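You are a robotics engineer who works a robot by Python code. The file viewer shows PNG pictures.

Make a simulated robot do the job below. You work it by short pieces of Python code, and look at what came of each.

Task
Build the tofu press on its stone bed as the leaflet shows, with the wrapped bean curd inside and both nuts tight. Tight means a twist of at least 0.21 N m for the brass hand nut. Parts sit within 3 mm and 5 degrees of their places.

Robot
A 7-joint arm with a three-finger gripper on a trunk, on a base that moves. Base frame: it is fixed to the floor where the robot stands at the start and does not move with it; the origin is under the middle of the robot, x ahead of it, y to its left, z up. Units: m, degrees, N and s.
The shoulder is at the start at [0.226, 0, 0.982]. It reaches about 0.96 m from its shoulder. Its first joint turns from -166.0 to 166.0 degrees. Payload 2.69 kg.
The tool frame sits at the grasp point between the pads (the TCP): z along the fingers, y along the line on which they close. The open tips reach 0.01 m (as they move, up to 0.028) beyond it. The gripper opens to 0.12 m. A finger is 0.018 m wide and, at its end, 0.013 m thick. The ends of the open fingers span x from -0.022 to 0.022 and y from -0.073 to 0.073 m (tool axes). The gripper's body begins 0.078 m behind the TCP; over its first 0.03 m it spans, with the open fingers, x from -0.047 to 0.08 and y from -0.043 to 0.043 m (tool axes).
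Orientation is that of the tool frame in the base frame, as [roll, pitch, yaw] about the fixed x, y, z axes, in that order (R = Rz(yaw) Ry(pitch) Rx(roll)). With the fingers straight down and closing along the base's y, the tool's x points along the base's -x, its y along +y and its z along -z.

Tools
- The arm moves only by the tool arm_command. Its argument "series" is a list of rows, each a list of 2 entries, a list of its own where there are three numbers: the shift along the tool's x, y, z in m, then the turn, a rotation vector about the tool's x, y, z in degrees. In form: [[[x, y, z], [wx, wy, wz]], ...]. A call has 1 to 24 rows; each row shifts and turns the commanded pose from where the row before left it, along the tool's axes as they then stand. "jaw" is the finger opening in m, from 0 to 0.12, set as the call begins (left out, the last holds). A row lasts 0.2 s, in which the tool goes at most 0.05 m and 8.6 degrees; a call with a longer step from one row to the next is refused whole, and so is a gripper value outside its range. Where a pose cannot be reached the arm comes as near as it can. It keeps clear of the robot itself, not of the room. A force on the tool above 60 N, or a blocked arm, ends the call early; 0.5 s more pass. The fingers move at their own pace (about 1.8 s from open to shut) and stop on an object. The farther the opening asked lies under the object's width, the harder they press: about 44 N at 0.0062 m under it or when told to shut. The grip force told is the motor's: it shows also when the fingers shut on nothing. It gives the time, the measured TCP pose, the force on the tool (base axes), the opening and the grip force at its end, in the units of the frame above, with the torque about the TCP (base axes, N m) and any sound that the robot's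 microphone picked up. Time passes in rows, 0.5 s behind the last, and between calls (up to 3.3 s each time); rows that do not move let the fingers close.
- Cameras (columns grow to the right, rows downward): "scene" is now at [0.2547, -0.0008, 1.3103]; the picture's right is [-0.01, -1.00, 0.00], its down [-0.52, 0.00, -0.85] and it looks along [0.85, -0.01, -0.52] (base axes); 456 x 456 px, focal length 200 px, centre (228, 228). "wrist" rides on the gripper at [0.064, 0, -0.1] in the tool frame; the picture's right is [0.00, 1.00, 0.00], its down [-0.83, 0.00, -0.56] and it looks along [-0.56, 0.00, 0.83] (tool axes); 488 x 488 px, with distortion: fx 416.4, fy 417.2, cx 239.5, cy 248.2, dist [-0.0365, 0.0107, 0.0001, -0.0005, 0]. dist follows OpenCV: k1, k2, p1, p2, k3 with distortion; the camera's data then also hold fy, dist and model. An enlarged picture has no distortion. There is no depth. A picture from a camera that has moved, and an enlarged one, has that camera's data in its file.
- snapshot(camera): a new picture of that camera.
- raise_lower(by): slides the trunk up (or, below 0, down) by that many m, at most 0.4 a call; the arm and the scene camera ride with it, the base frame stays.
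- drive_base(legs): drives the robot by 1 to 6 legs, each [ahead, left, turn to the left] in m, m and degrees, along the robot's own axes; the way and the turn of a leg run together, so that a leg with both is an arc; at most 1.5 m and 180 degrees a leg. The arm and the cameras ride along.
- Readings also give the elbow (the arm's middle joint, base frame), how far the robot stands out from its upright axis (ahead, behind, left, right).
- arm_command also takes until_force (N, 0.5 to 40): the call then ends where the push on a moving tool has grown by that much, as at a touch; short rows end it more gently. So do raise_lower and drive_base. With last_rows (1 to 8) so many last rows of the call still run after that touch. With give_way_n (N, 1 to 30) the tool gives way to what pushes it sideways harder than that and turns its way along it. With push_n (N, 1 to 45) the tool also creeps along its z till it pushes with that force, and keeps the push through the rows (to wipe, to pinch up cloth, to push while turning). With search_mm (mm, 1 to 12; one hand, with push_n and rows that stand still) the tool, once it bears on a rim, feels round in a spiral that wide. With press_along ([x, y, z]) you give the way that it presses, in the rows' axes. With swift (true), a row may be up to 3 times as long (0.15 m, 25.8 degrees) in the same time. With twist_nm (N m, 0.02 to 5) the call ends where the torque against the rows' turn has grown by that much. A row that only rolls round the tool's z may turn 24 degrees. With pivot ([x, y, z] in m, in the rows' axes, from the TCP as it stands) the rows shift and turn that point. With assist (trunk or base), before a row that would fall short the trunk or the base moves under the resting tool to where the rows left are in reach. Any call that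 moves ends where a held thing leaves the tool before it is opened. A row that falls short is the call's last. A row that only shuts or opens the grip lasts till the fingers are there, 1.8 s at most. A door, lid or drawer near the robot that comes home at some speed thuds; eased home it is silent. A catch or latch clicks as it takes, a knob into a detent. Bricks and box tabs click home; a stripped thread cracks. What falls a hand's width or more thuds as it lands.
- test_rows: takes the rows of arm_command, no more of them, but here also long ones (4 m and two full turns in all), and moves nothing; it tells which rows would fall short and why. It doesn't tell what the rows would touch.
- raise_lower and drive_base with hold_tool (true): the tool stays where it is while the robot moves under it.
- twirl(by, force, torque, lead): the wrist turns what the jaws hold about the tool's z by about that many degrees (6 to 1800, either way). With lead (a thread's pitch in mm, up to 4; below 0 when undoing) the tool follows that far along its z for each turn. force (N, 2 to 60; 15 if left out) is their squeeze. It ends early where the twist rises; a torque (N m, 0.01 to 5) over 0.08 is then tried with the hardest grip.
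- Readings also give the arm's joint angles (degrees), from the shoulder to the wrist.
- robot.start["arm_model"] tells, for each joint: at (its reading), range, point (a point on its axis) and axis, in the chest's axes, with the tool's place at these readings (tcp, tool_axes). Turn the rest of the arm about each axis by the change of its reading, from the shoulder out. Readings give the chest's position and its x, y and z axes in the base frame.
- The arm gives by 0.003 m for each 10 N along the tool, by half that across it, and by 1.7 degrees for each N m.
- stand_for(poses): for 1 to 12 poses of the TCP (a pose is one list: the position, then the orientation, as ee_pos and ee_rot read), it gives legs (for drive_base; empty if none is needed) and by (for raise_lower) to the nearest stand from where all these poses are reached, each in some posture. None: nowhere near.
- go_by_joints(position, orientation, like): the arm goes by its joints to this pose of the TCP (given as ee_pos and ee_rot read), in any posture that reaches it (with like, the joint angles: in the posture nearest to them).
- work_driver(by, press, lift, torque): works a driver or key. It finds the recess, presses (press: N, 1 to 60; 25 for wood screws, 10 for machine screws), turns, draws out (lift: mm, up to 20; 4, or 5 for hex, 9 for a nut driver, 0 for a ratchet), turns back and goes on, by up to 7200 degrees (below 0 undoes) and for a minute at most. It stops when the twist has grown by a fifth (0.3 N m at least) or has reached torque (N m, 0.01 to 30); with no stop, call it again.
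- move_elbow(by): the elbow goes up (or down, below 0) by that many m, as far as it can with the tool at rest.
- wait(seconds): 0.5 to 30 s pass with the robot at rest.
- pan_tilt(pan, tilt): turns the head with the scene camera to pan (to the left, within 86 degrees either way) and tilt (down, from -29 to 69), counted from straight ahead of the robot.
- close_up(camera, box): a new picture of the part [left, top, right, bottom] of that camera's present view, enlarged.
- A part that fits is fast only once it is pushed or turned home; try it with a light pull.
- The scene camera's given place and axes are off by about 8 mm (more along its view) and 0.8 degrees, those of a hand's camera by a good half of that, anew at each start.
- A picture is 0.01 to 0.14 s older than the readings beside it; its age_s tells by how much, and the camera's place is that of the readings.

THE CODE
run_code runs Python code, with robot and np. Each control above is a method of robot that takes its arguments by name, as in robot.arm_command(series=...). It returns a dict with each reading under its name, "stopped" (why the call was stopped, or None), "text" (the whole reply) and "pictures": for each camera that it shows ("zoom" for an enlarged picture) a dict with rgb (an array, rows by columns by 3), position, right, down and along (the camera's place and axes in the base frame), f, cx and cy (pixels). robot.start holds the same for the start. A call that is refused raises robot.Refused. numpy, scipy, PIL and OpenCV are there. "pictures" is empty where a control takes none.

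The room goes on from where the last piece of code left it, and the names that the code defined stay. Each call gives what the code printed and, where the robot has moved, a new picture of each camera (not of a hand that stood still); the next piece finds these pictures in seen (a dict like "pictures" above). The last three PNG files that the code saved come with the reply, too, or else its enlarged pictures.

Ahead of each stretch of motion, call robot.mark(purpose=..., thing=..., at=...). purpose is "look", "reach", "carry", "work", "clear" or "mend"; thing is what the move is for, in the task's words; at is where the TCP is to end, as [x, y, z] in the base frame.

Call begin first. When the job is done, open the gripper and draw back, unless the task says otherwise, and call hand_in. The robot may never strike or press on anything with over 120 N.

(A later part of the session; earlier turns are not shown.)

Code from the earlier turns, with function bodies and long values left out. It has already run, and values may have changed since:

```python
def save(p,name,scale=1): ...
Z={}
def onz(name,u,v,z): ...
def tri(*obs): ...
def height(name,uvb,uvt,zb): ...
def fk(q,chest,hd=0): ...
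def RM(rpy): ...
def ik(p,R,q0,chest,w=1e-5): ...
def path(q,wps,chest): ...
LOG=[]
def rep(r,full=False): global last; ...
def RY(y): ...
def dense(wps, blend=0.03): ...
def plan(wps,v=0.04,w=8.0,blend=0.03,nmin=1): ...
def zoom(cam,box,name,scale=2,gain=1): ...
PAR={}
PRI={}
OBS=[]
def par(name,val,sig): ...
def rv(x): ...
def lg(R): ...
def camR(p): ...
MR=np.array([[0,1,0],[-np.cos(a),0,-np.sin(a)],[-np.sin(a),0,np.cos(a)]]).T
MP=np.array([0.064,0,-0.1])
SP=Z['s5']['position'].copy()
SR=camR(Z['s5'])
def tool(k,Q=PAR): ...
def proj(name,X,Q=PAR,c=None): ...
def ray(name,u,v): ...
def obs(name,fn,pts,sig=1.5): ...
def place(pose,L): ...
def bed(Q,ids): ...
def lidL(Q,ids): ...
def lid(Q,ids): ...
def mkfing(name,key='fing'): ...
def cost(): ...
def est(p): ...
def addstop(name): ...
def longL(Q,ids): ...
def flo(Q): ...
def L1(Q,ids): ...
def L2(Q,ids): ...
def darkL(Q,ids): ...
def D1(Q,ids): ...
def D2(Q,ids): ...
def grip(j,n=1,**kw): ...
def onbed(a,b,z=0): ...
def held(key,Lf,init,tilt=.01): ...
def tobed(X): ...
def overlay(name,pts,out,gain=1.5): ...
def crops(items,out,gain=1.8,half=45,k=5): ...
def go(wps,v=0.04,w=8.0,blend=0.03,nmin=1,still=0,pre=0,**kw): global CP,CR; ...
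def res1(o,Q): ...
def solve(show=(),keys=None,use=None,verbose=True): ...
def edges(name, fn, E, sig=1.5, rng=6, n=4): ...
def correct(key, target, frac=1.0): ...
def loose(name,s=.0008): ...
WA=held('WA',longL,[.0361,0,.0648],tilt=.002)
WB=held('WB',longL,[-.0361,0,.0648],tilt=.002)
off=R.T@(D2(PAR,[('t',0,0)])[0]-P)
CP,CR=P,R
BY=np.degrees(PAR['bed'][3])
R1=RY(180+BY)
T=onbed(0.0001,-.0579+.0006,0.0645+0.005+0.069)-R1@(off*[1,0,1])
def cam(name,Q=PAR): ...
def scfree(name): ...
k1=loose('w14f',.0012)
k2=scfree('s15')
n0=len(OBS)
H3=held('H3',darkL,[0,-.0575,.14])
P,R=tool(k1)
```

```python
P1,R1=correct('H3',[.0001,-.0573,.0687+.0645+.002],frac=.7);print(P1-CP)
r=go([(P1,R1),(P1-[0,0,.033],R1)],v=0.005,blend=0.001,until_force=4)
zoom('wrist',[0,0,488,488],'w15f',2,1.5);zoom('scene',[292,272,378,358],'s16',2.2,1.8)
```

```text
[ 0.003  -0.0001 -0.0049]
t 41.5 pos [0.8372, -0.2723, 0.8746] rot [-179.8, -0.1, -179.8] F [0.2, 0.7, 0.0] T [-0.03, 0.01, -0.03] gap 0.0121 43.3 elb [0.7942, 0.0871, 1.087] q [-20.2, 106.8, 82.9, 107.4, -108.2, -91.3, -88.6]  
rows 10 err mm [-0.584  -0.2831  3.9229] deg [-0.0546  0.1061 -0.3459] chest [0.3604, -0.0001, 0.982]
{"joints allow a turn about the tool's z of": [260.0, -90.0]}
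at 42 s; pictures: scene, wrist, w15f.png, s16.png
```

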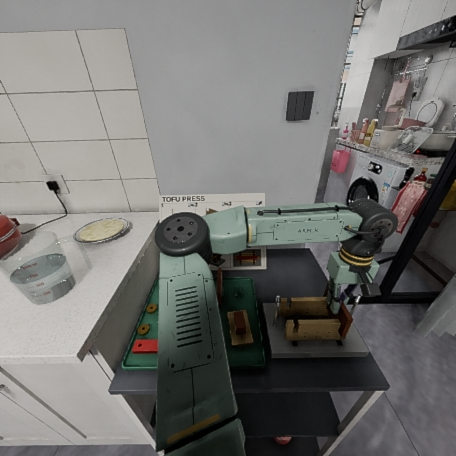

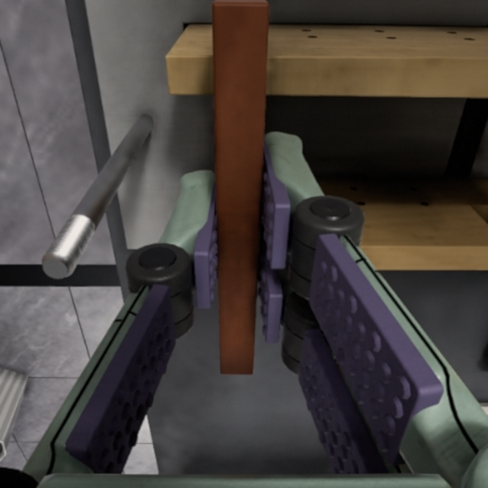

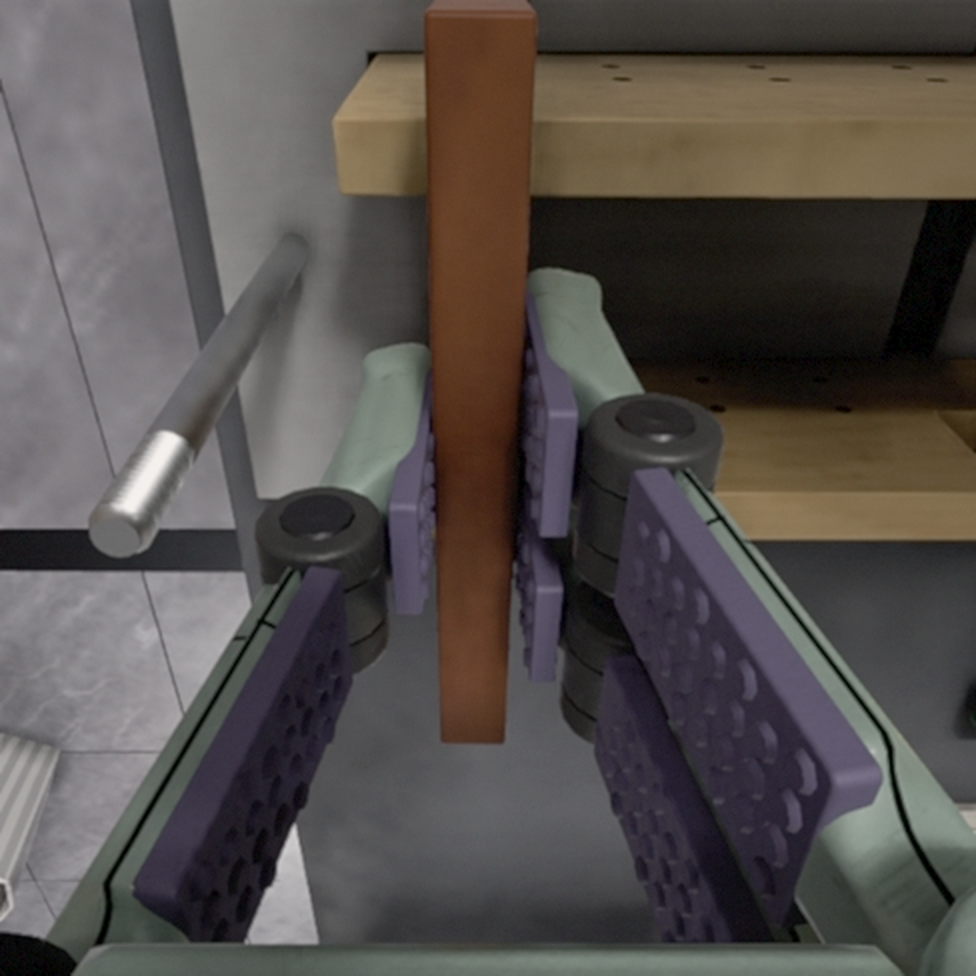

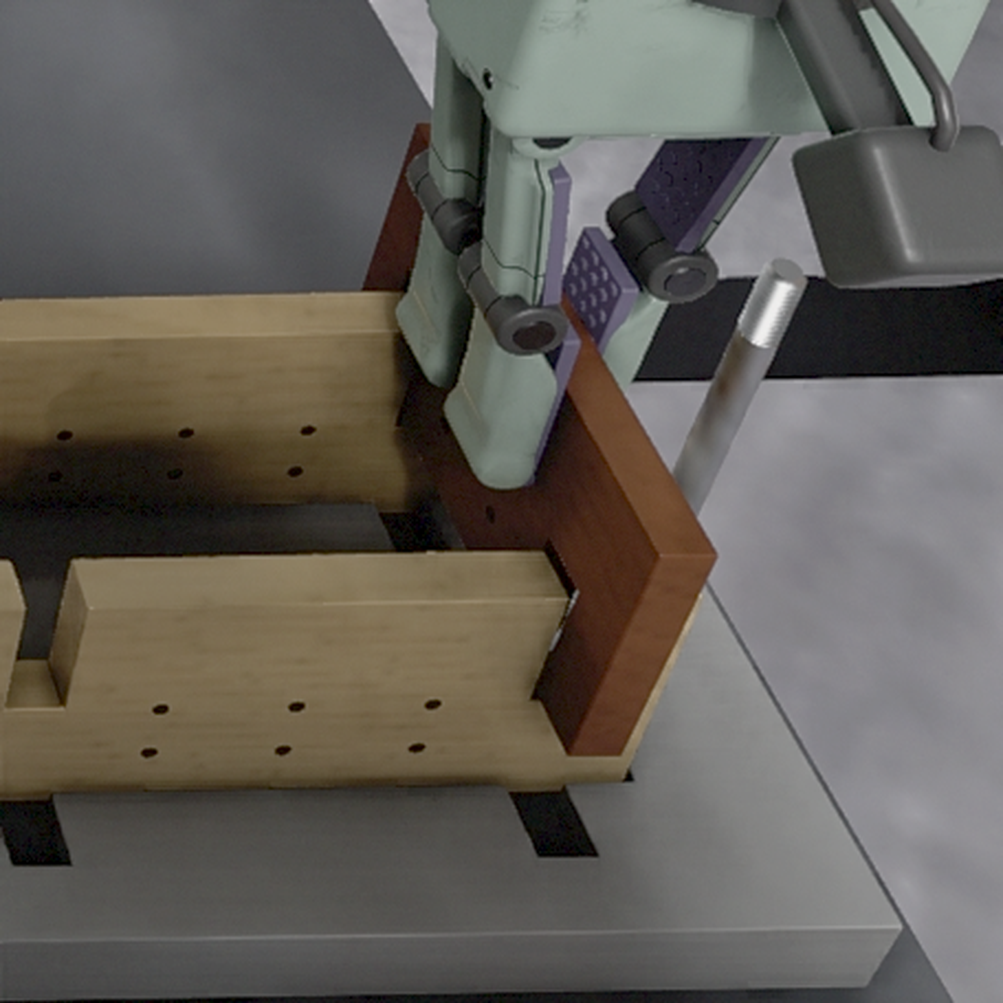

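```python
def scfree(name,s=.0006):
    k='sc%d'%Z[name]['st'];par(k,Z[name]['position']-SP,s);return k
k1=loose('w15f',.0012);k2=scfree('s16');n0=len(OBS);print(Z['s16']['position'],Z['s15']['position'],Z['s16']['along'],LOG[-1]['robot x, y, heading'],LOG[-2]['robot x, y, heading'])
WB2=held('WB2',longL,[-.035,.0007,.0641],tilt=.03);PRI['WB2'][1][2]=.0005;PRI['WB2'][1][3]=.003
H4=held('H4',darkL,[0,-.0573,.102],tilt=.004)
obs('s16',bed,[(('c',-1,-1),(902,926)),(('s',-1,-1,-1),(539,857)),(('s',-1,-1,1),(599,856)),(('p',-1),(788,269)),(('l',-1,-1,1),(635,781)),(('s',-1,1,1),(14,866)),(('s',-1,1,-1),(72,865))])
obs('s16',WB2,[(('s',1,-1,-1),(544,551)),(('s',-1,-1,-1),(570,599)),(('d',-1,-1,-1),(532,698)),(('s',1,1,-1),(71,560)),(('s',-1,1,-1),(88,609)),(('d',-1,1,-1),(65,707)),(('d',-1,1,1),(5,709))])
obs('s16',H4,[(('t',-1,1),(659,557)),(('t',-1,-1),(718,555)),(('b',-1,1),(568,756)),(('b',-1,-1),(620,755)),(('t',1,1),(416,124)),(('d',-1,1,-1),(548,540)),(('d',-1,1,1),(579,594))])
obs('w15f',H4,[(('t',-1,-1),(424,12)),(('t',-1,1),(538,13)),(('t',1,-1),(441,742)),(('t',1,1),(505,743))])
obs('w15f',WB2,[(('t',-1,-1),(333,119)),(('t',1,-1),(339,193))])
obs('w15f',bed,[(('l',-1,-1,1),(368,51)),(('p',-1),(115,536))])
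obs('w15f',WA,[(('d',-1,1,-1),(936,410))])
solve(keys=[k1,k2,'WB2','H4'],use=OBS[n0:])
edges('w15f',WB2,[(('t',1,-1),('t',1,1),(545,197),(970,199))],rng=4)
edges('w15f',WA,[(('t',1,-1),('t',1,1),(760,540),(970,541))],rng=4)
solve(['WB2','H4',k2],keys=[k1,k2,'WB2','H4'],use=OBS[n0:])
P,R=tool(k1);print(P-CP,np.degrees(lg(R@CR.T)))
print(tobed(H4(PAR,[('s',i,0,0) for i in (-1,1)])),tobed(WB2(PAR,[('s',0,-1,0),('d',0,-1,0),('b',0,0)])),tobed(WA(PAR,[('s',0,-1,0)])))
```

```text
[0.4879 0.0002 1.31  ] [0.488  0.0003 1.3111] [ 0.8521 -0.0044 -0.5233] [0.2345, 0.0046, 0.2] [0.2346, 0.0046, 0.2]
s16/bed 0.7(1.4@0); s16/WB2 0.3(0.5@0); s16/H4 0.9(1.9@5); w15f/H4 0.5(1.1@0); w15f/WB2 1.4(1.9@1); w15f/bed 0.3(0.5@1); w15f/WA 1.3(1.8@0)
  edge ('t', 1, -1) ('t', 1, 1) [-0.25, 0.25, 0.5, 0.5]
  edge ('t', 1, -1) ('t', 1, 1) [0.0, 0.0, 0.0, 0.0]
s16/bed 0.7(1.4@0); s16/WB2 0.3(0.5@0); s16/H4 0.9(1.9@5); w15f/H4 0.5(1.1@0); w15f/WB2 1.4(1.9@1); w15f/bed 0.3(0.5@1); w15f/WA 1.3(1.8@0); w15f/e_WB2 0.2(0.3@0); w15f/e_WA 0.0(0.0@1)
WB2 [-0.0337  0.0006  0.0639 -0.0006  0.0284  0.0013] 
   +- [0.0002 0.0002 0.0004 0.0026 0.0075 0.0022]
H4 [ 0.0018 -0.0569  0.1023  0.0023 -0.0005 -0.0057] 
   +- [0.0002 0.0002 0.0003 0.0031 0.0025 0.002 ]
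sc19 [ 0.0001  0.0001 -0.0003] 
   +- [0.0002 0.0002 0.0004]
[-0.001   0.0007  0.0029] [-0.0227  0.0445 -0.227 ]
[[-0.0338 -0.0565  0.0335]
 [ 0.0376 -0.0569  0.0336]] [[-0.0336 -0.0574  0.064 ]
 [-0.0346 -0.0574  0.0297]
 [-0.0356  0.0005 -0.005 ]] [[ 0.0363 -0.0571  0.0636]]
at 42 s; pictures: none, as the robot has not moved
```

```python
P1=CP+[-.0014,-.0002,-.001];R1=rv([0,0,np.radians(.35)])@CR
r=go([(P1,R1)],v=0.002,nmin=2)
zoom('wrist',[0,0,488,488],'w16f',2,1.5);zoom('scene',[292,272,378,358],'s17',2.2,1.8)
```

```text
t 42.2 pos [0.8364, -0.272, 0.874] rot [-179.8, 0.1, -179.4] F [-0.3, -0.3, 0.1] T [-0.08, 0.01, -0.01] gap 0.0121 43.8 elb [0.7942, 0.0871, 1.087] q [-20.2, 106.7, 83.0, 107.7, -108.0, -91.1, -89.3]  
rows 3 err mm [0.016  0.2169 4.3229] deg [-0.0527 -0.0942 -0.296 ] chest [0.3604, -0.0002, 0.982]
{"joints allow a turn about the tool's z of": [260.0, -90.0]}
at 42 s; pictures: scene, wrist, w16f.png, s17.png
```

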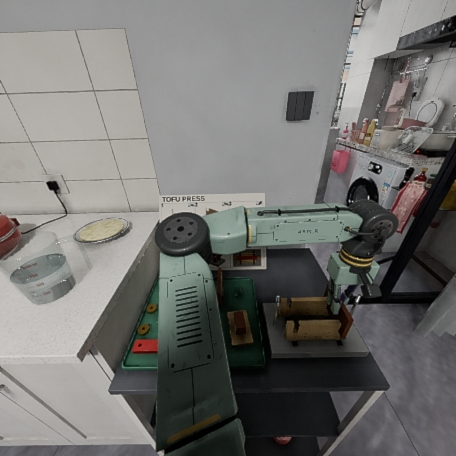

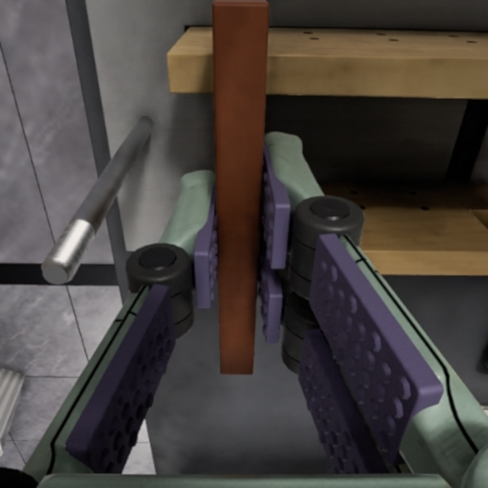

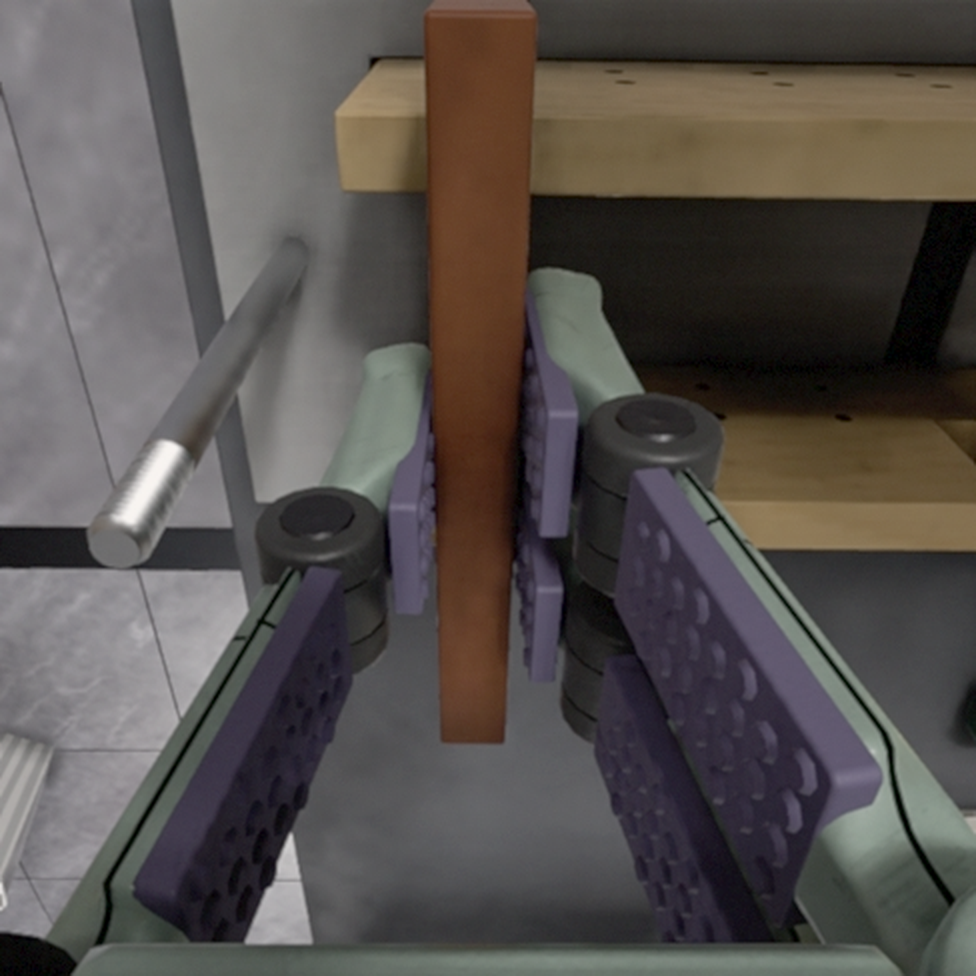

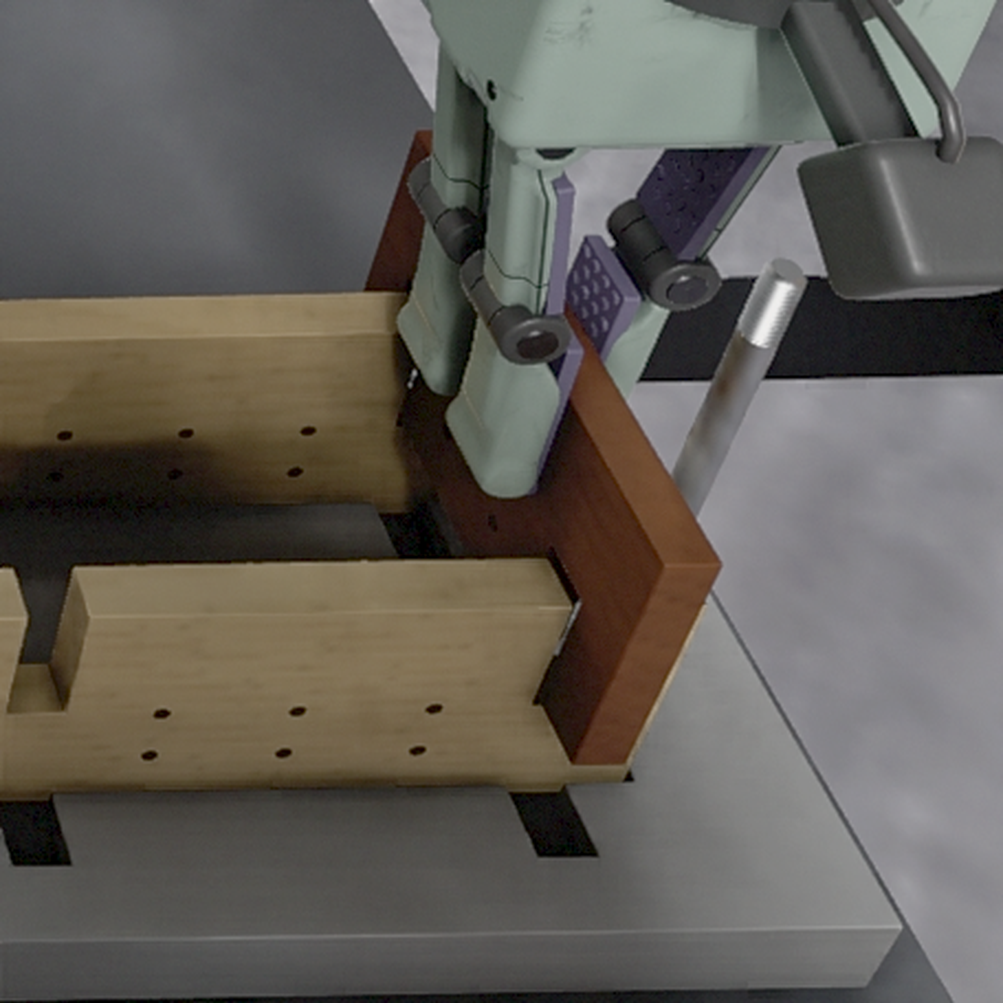

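```python
k1=loose('w16f',.002);k2=scfree('s17');n0=len(OBS)
H5=held('H5',darkL,[0,-.0573,.102],tilt=.004)
obs('s17',bed,[(('c',-1,-1),(902,926)),(('s',-1,-1,-1),(539,857)),(('s',-1,-1,1),(599,856)),(('p',-1),(788,269)),(('l',-1,-1,1),(635,781)),(('s',-1,1,1),(14,866)),(('s',-1,1,-1),(72,865))])
obs('s17',WB,[(('s',1,-1,-1),(546,559)),(('s',-1,-1,-1),(572,607)),(('d',-1,-1,-1),(534,703)),(('s',1,1,-1),(73,566)),(('s',-1,1,-1),(90,616)),(('d',-1,1,-1),(66,711)),(('d',-1,1,1),(7,713))])
obs('s17',H5,[(('t',-1,1),(664,566)),(('t',-1,-1),(722,564)),(('b',-1,1),(572,765)),(('b',-1,-1),(625,764)),(('t',1,1),(416,131))])
obs('w16f',H5,[(('t',-1,-1),(424,12)),(('t',-1,1),(538,13)),(('t',1,-1),(441,742)),(('t',1,1),(505,743))])
obs('w16f',WB,[(('t',-1,-1),(336,115)),(('t',1,-1),(341,190))])
obs('w16f',bed,[(('l',-1,-1,1),(370,56)),(('p',-1),(113,546))])
solve(['H5',k2],keys=[k1,k2,'H5'],use=OBS[n0:])
P,R=tool(k1);print(P-CP,np.degrees(lg(R@CR.T)))
print(tobed(H5(PAR,[('s',i,0,0) for i in (-1,1)])),tobed(WB(PAR,[('s',0,-1,0)])),tobed(WA(PAR,[('s',0,-1,0)])))
```

```text
s17/bed 0.7(1.3@0); s17/WB 0.7(1.3@0); s17/H5 0.6(1.0@2); w16f/H5 0.5(1.1@0); w16f/WB 1.5(2.1@0); w16f/bed 0.3(0.5@1)
H5 [ 0.0006 -0.0569  0.1013  0.0027 -0.0004  0.0024] 
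   +- [0.0002 0.0002 0.0004 0.0031 0.0025 0.002 ]
sc20 [ 0.0001  0.0001 -0.0003] 
   +- [0.0002 0.0002 0.0004]
[-0.0009  0.0009  0.0028] [-0.0854  0.007  -0.0935]
[[-0.0351 -0.0568  0.0326]
 [ 0.0363 -0.0567  0.0326]] [[-0.0354 -0.0572  0.0641]] [[ 0.0363 -0.0571  0.0636]]
at 42 s; pictures: none, as the robot has not moved
```

```python
P0=CP.copy();P1=CP+[-.0003,-.0003,-.002]
r=go([(P1,CR),(P1+[-.0001,-.0005,-.039],CR)],v=0.004,blend=0.0005,until_force=7)
zoom('wrist',[0,0,488,488],'w17f',2,1.5);zoom('scene',[292,272,378,358],'s18',2.2,1.8)
```

```text
t 45.4 pos [0.8353, -0.2739, 0.8347] rot [-179.7, 0.1, -179.4] F [0.4, -0.4, 1.5] T [-0.08, -0.04, -0.03] gap 0.0121 43.9 elb [0.8003, 0.089, 1.0671] q [-20.0, 103.6, 86.1, 109.5, -104.1, -88.7, -90.4] STOP stopped in row 12: the force on the tool changed by as much as was asked; the commanded pose now lies on the row's line, as far along as the tool got
rows 12 err mm [0. 0. 0.] deg [-0.1527 -0.0956 -0.296 ] chest [0.3603, -0.0001, 0.982]
{"joints allow a turn about the tool's z of": [260.0, -90.0]}
at 45 s; pictures: scene, wrist, w17f.png, s18.png
```

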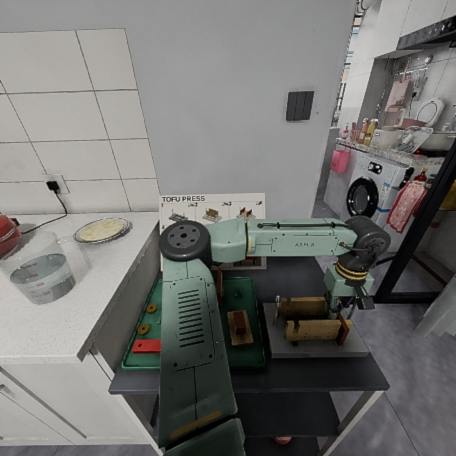

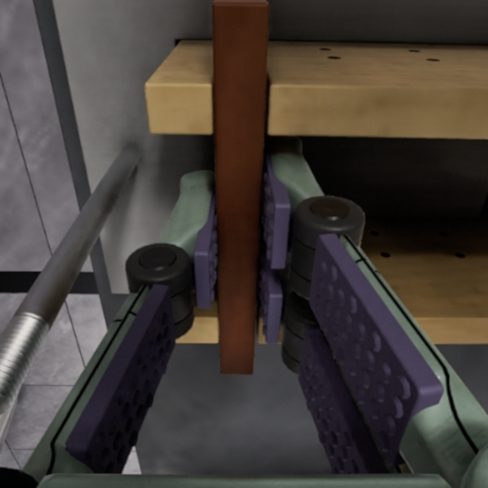

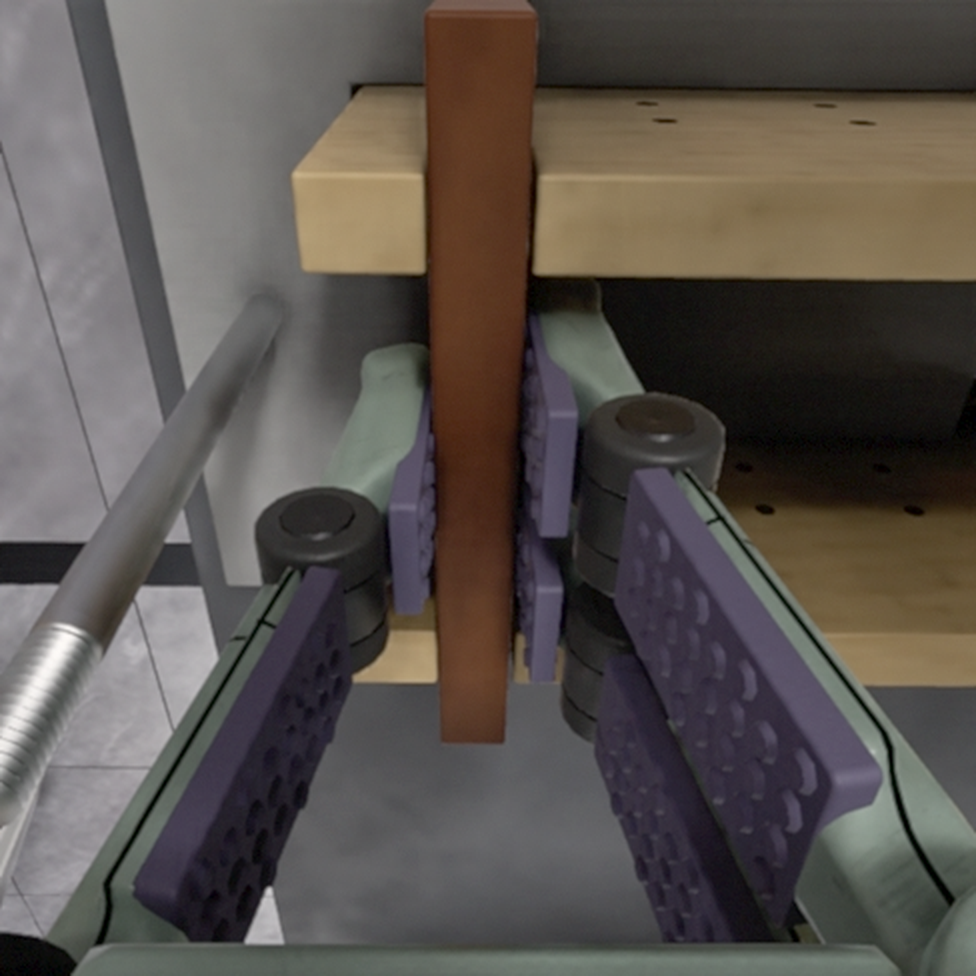

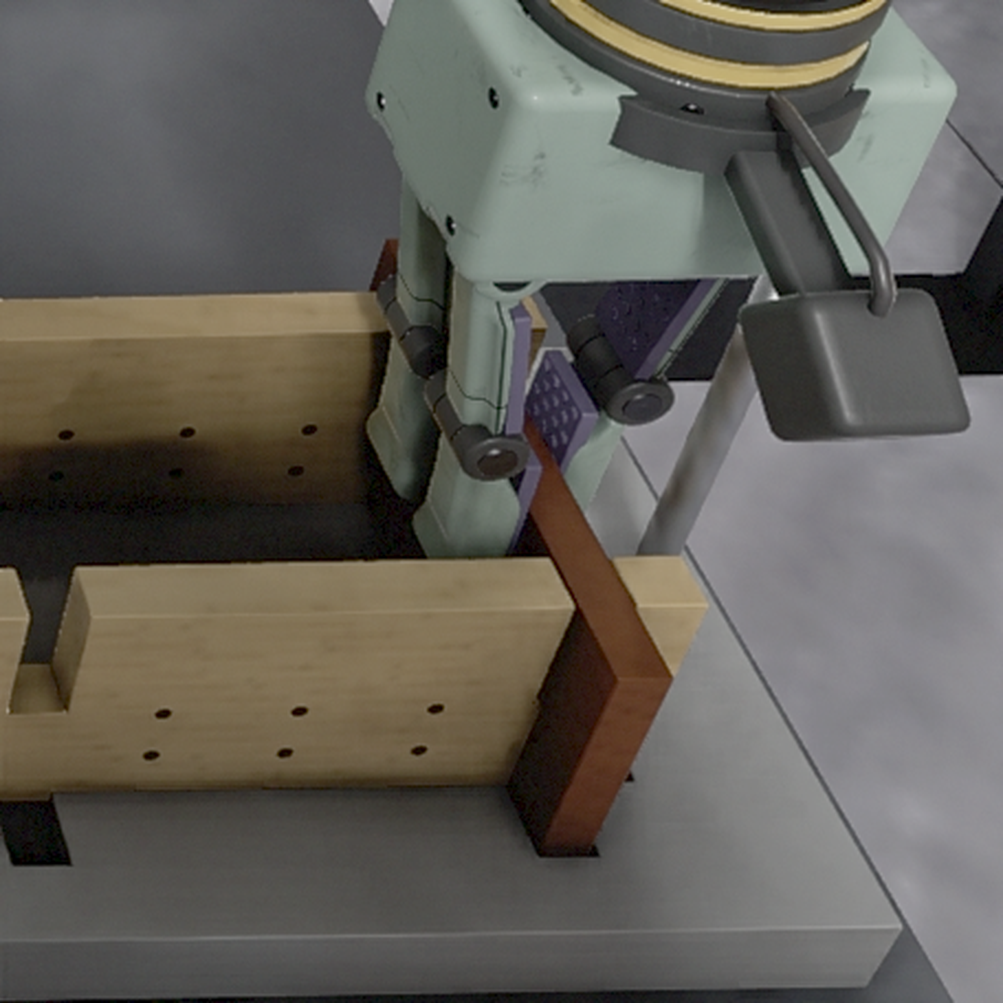

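```python
Z['w17f']['cmd']=(np.array([.8351,-.2721,.835]),rv(np.radians([-.085,0,-.09]))@CR)
CP,CR=est(Z['w17f']);print(CP)
x,y,_,yw=PAR['D1'];zt=flo(PAR)+PAR['Dd'][2];print(PAR['D1'],zt)
robot.mark(purpose='clear',thing='first dark end wall',at=[CP[0],CP[1],0.925])
r=go([([CP[0],CP[1],0.925],CR)],pre=1,jaw=0.022)
robot.mark(purpose='reach',thing='second dark end wall',at=[x,y,zt])
R1=RY(180+np.degrees(yw))
r=go([([CP[0]+.015,CP[1]+.03,0.94],CR),([x,y,0.93],R1),([x,y,zt-.001],R1)],v=0.04,blend=0.04,jaw=0.028)
zoom('wrist',[0,0,488,488],'w18f',2,1.5);zoom('scene',[272,280,362,370],'s19',2.2,1.5)
```

```text
[ 0.8348 -0.2723  0.835 ]
[0.9617 0.0468 0.826  0.0158] 0.8239315395504612
t 47.2 pos [0.8362, -0.2729, 0.927] rot [-179.7, 0.1, -179.4] F [-0.2, 0.6, -0.5] T [0.03, -0.02, 0.0] gap 0.0227 0.0 elb [0.7872, 0.0801, 1.108] q [-19.7, 109.7, 78.0, 104.1, -112.2, -95.9, -88.1]  
rows 5 err mm [ 1.4182 -0.6078  2.    ] deg [-0.0201 -0.0375 -0.1544] chest [0.3604, -0.0001, 0.9818]
{"joints allow a turn about the tool's z of": [260.0, -90.0]}
t 50.2 pos [0.9639, 0.047, 0.8256] rot [-179.9, 0.0, -179.3] F [-0.2, -0.5, -0.4] T [-0.01, 0.02, 0.0] gap 0.0282 0.1 elb [0.6849, 0.2777, 1.0303] q [-56.0, 97.2, 84.3, 101.0, -98.1, -94.2, -46.0]  
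rows 13 err mm [2.2048 0.1824 2.6685] deg [-0.1    -0.0014 -0.2035] chest [0.3603, -0.0001, 0.982]
{"joints allow a turn about the tool's z of": [210.0, -130.0]}
at 50 s; pictures: scene, wrist, w18f.png, s19.png
```

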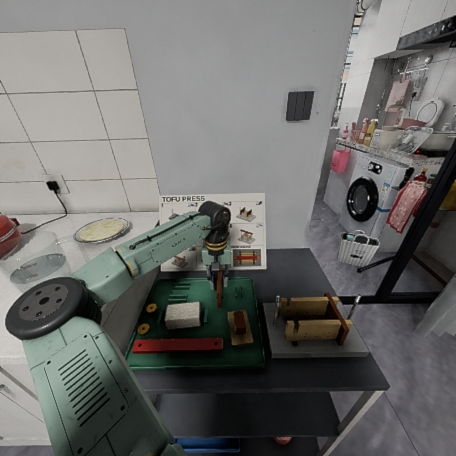

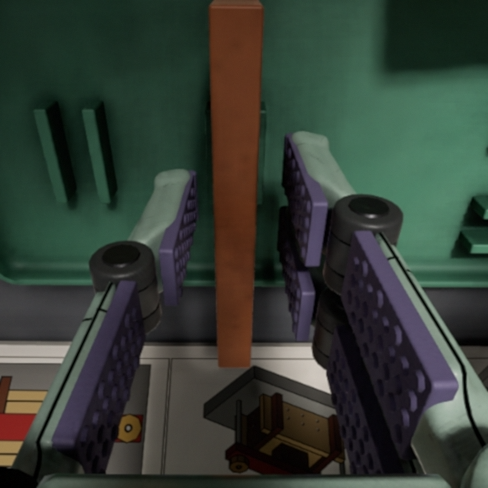

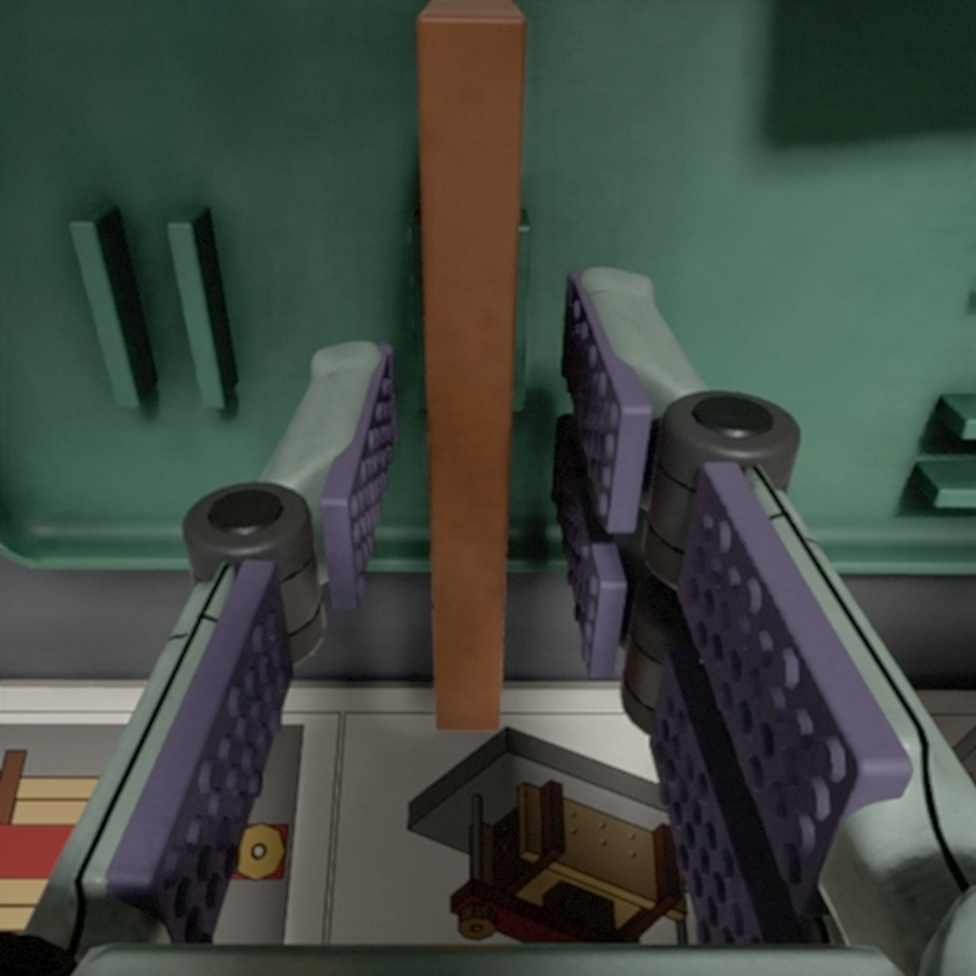

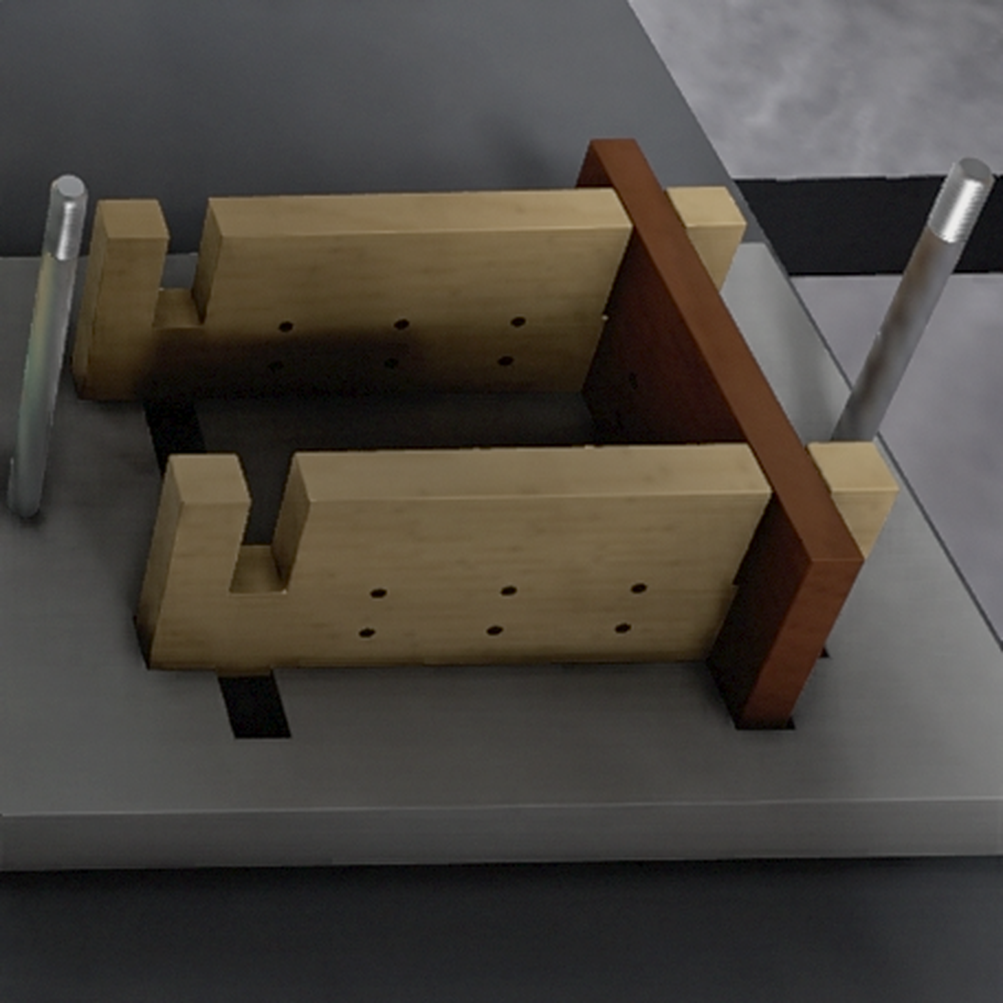

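```python
k1=loose('w18f',.001)
obs('w18f',D1,[(('t',-1,-1),(417,18)),(('t',-1,1),(526,19)),(('t',1,-1),(436,730)),(('t',1,1),(500,730))])
solve(['D1'],keys=[k1,'D1'],use=[o for o in OBS if o[1].__name__=='D1'])
P,R=tool(k1);print(P-CP,np.degrees(lg(R@CR.T)))
off=R.T@(D1(PAR,[('t',0,0)])[0]-P);print('in hand',off)
CP,CR=(P+CP)/2,R
r=go([(CP+[0,-.001,-.002],CR)],jaw=0.0,still=2)
BY=np.degrees(PAR['bed'][3]);R1=RY(180+BY)
T=onbed(0.0001,.0579+.0004,0.0645+0.005+0.069)-R1@(off*[1,0,1]-[0,0,.002])
robot.mark(purpose='carry',thing='second dark end wall',at=(T-[0,0,.073]).tolist())
r=go([([CP[0],CP[1],0.89],CR),([0.945,-0.158,0.935],R1),([T[0],T[1],0.935],R1),(T,R1)],v=0.04,blend=0.04)
zoom('wrist',[0,0,488,488],'w19f',2,1.5);zoom('scene',[262,272,348,358],'s20',2.2,1.8)
```

```text
s2/D1 0.4(0.9@5); w5f/D1 0.7(1.5@1); w6f/D1 0.9(1.8@1); w18f/D1 0.4(0.7@2)
D1 [0.9617 0.0468 0.826  0.0152] 
   +- [0.0002 0.0003 0.1    0.0024]
[0.0013 0.0011 0.0015] [ 0.0029  0.0037 -0.0818]
in hand [ 0.0014 -0.0012  0.0005]
t 50.9 pos [0.9626, 0.0459, 0.8232] rot [180.0, 0.0, -179.3] F [0.0, -0.8, 0.3] T [0.02, 0.03, -0.01] gap 0.0123 23.2 elb [0.6855, 0.2786, 1.0299] q [-55.8, 97.0, 84.5, 101.1, -97.9, -94.1, -46.2]  
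rows 3 err mm [ 0.2333 -0.4913  1.4976] deg [-0.0029 -0.0037 -0.1217] chest [0.3603, -0.0001, 0.982]
{'mean force': [-0.48, 0.1, 0.42], "joints allow a turn about the tool's z of": [210.0, -130.0]}
t 53.7 pos [0.833, -0.1561, 0.9093] rot [-179.9, -0.1, -179.3] F [0.3, -0.1, -1.3] T [-0.02, -0.01, 0.0] gap 0.0123 44.2 elb [0.7421, 0.1918, 1.1018] q [-39.4, 108.1, 75.0, 116.7, -113.0, -94.7, -81.1]  
rows 12 err mm [ 0.0787  0.2106 -1.7304] deg [-0.1012  0.0988  0.033 ] chest [0.3605, -0.0001, 0.9822]
{"joints allow a turn about the tool's z of": [260.0, -90.0]}
at 54 s; pictures: scene, wrist, w19f.png, s20.png
```

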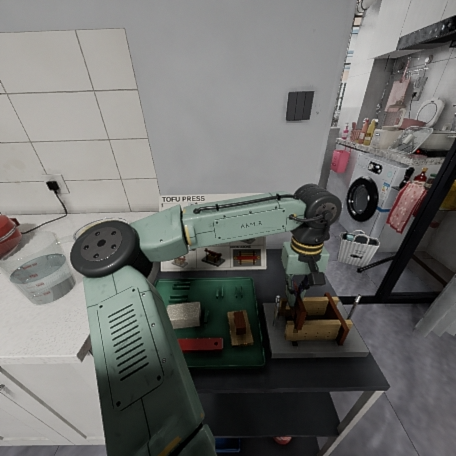

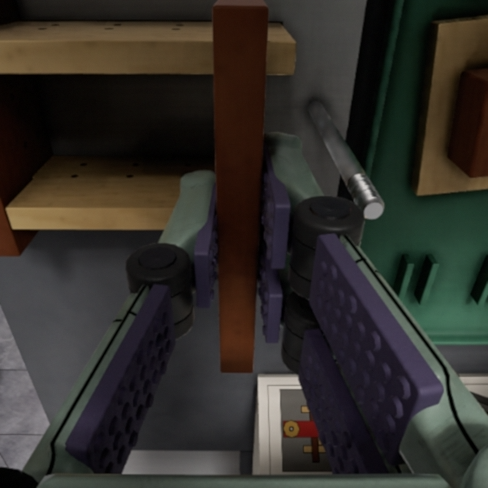

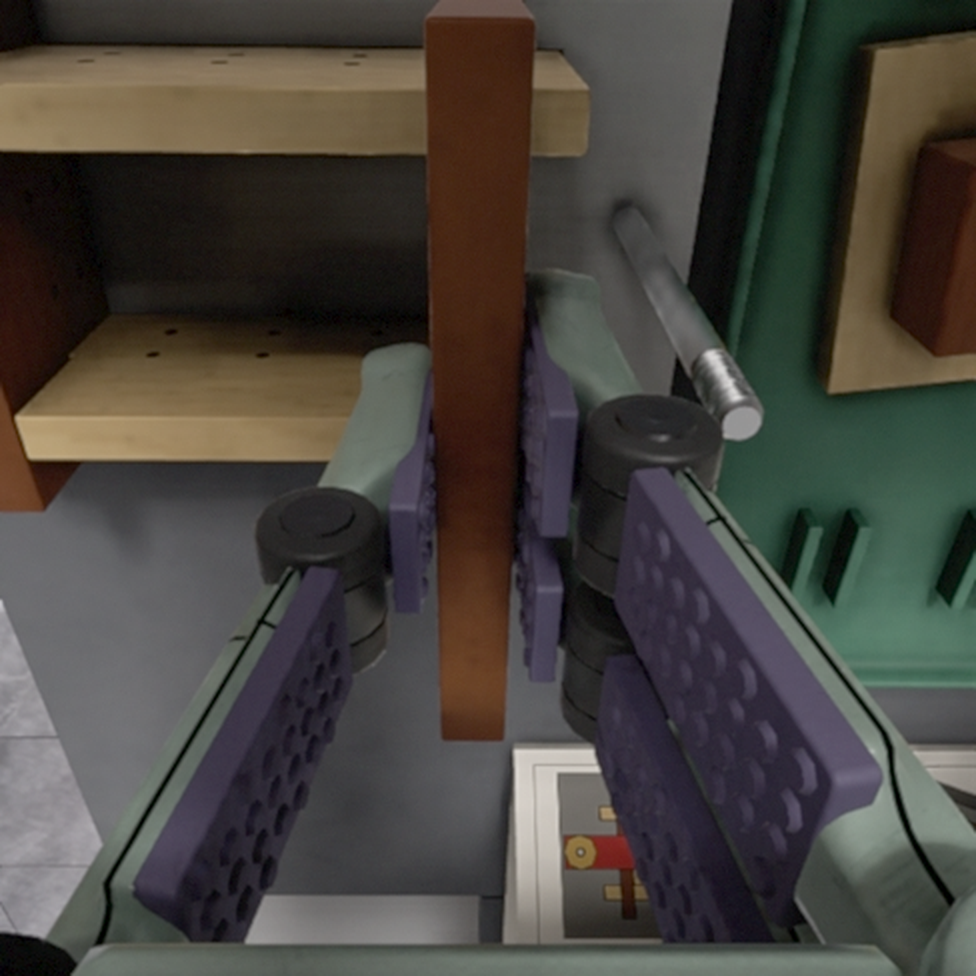

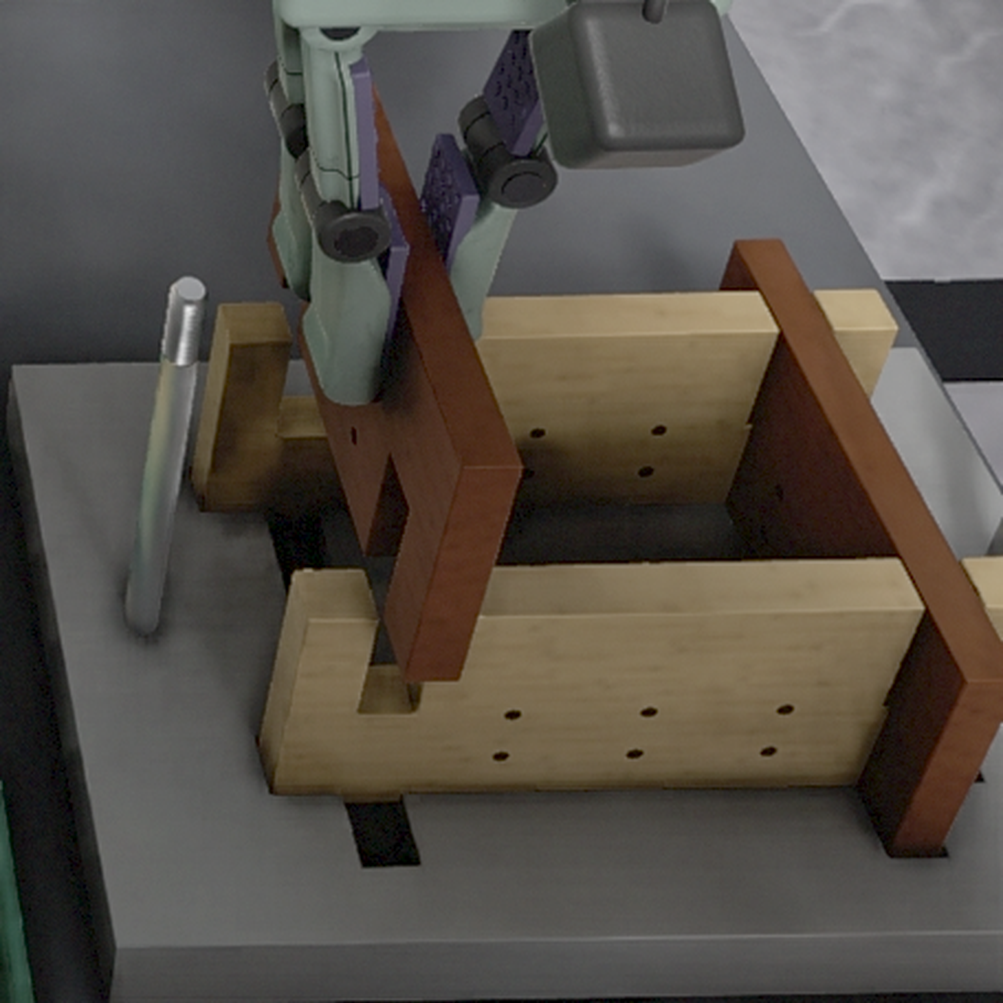

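```python
k1=loose('w19f',.0012);k2=scfree('s20');n0=len(OBS)
WA3=held('WA3',longL,[.0361,.0005,.0638],tilt=.002);WB3=held('WB3',longL,[-.0358,.0005,.064],tilt=.002)
for k in ('WA3','WB3'): PRI[k][1][:3]=[.0003,.0005,.0003];PRI[k][1][5]=.003
obs('w19f',WB3,[(('t',-1,1),(590,91)),(('t',1,1),(587,156))])
obs('w19f',WA3,[(('s',-1,-1,-1),(14,416)),(('s',1,-1,-1),(28,460))])
obs('w19f',bed,[(('p',1),(741,423)),(('l',-1,1,1),(563,49))])
obs('w19f',lid,[(('t',-1,-1),(874,49)),(('t',1,-1),(830,394)),(('h',1,-1),(935,356)),(('h',-1,-1),(972,167))],2.5)
H6=held('H6',darkL,[0,.0583,.14],tilt=.006)
obs('w19f',H6,[(('t',-1,-1),(425,17)),(('t',-1,1),(535,18)),(('t',1,-1),(442,739)),(('t',1,1),(504,740))])
obs('s20',H6,[(('t',-1,1),(462,467)),(('t',-1,-1),(523,466)),(('b',-1,1),(405,682)),(('b',-1,-1),(460,680)),(('b',1,1),(266,240)),(('s',1,1,1),(281,286)),(('s',-1,1,-1),(364,556)),(('s',-1,1,1),(383,612)),(('d',-1,1,-1),(390,456)),(('d',-1,1,1),(410,512))])
obs('s20',WB3,[(('t',1,1),(293,571)),(('t',-1,1),(308,620)),(('s',1,1,1),(362,569)),(('s',-1,1,1),(378,618)),(('d',-1,1,1),(357,713)),(('d',-1,1,-1),(417,712)),(('s',1,-1,-1),(897,558)),(('s',-1,-1,-1),(923,608))])
obs('s20',WA3,[(('t',1,1),(219,305)),(('t',-1,1),(230,345)),(('s',1,1,1),(280,303)),(('s',-1,1,1),(292,343)),(('d',-1,1,1),(277,437)),(('s',1,-1,-1),(757,291)),(('s',-1,-1,-1),(779,331)),(('t',1,-1),(874,289)),(('t',-1,-1),(898,328))])
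obs('s20',bed,[(('c',-1,1),(117,947)),(('c',1,1),(12,366)),(('c',1,-1),(917,348)),(('s',-1,1,1),(362,867)),(('s',-1,1,-1),(421,865)),(('s',-1,-1,1),(950,856)),(('p',1),(189,289))])
solve(['WA3','WB3','H6',k2],keys=[k1,k2,'WA3','WB3','H6'],use=OBS[n0:])
P,R=tool(k1);print(P-CP,np.degrees(lg(R@CR.T)))
print(tobed(H6(PAR,[('s',i,0,0) for i in (-1,1)])),tobed(WB3(PAR,[('s',0,1,0)])),tobed(WA3(PAR,[('s',0,1,0)])))
```

```text
w19f/WB3 0.7(0.8@0); w19f/WA3 0.6(0.9@1); w19f/bed 0.1(0.2@1); w19f/lid 0.9(1.5@2); w19f/H6 0.4(0.7@3); s20/H6 0.8(2.5@5); s20/WB3 0.5(0.9@0); s20/WA3 0.5(0.9@4); s20/bed 0.6(1.6@5)
WA3 [ 0.036   0.0006  0.0637 -0.0016  0.0003  0.0044] 
   +- [0.0002 0.0002 0.0002 0.0019 0.002  0.002 ]
WB3 [-0.0354  0.0006  0.064  -0.0004  0.0003  0.0013] 
   +- [0.0002 0.0002 0.0002 0.0018 0.0019 0.0018]
H6 [-0.0003  0.0587  0.1366  0.0094 -0.0003  0.0038] 
   +- [0.0002 0.0002 0.0003 0.003  0.0024 0.0018]
sc25 [ 0.0004 -0.     -0.0005] 
   +- [0.0002 0.0002 0.0004]
[-0.0001  0.0007 -0.0023] [0.0067 0.0266 0.0782]
[[-0.0359  0.0592  0.0679]
 [ 0.0354  0.0595  0.0679]] [[-0.0355  0.0585  0.064 ]] [[0.0357 0.0585 0.0636]]
at 54 s; pictures: none, as the robot has not moved
```

```python
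P1,R1=correct('H6',[-.0001,.0584,.1356],frac=.8);print(P1-CP)
r=go([(P1,R1),(P1-[0,0,.0335],R1)],v=0.004,blend=0.0003,until_force=4)
zoom('wrist',[0,0,488,488],'w20f',2,1.5);zoom('scene',[262,272,348,358],'s21',2.2,1.8)
```

```text
[ 0.0002 -0.0003 -0.001 ]
t 56.3 pos [0.8335, -0.1581, 0.8748] rot [-179.6, -0.1, -179.4] F [-0.6, -0.9, 0.0] T [0.03, 0.0, 0.02] gap 0.0123 43.8 elb [0.7478, 0.1931, 1.0895] q [-39.5, 106.0, 78.7, 119.0, -109.6, -91.4, -81.8]  
rows 11 err mm [ 0.4103 -1.4609 -1.7158] deg [0.0282 0.085  0.1067] chest [0.3604, -0.0001, 0.9824]
{"joints allow a turn about the tool's z of": [260.0, -90.0]}
at 56 s; pictures: scene, wrist, w20f.png, s21.png
```

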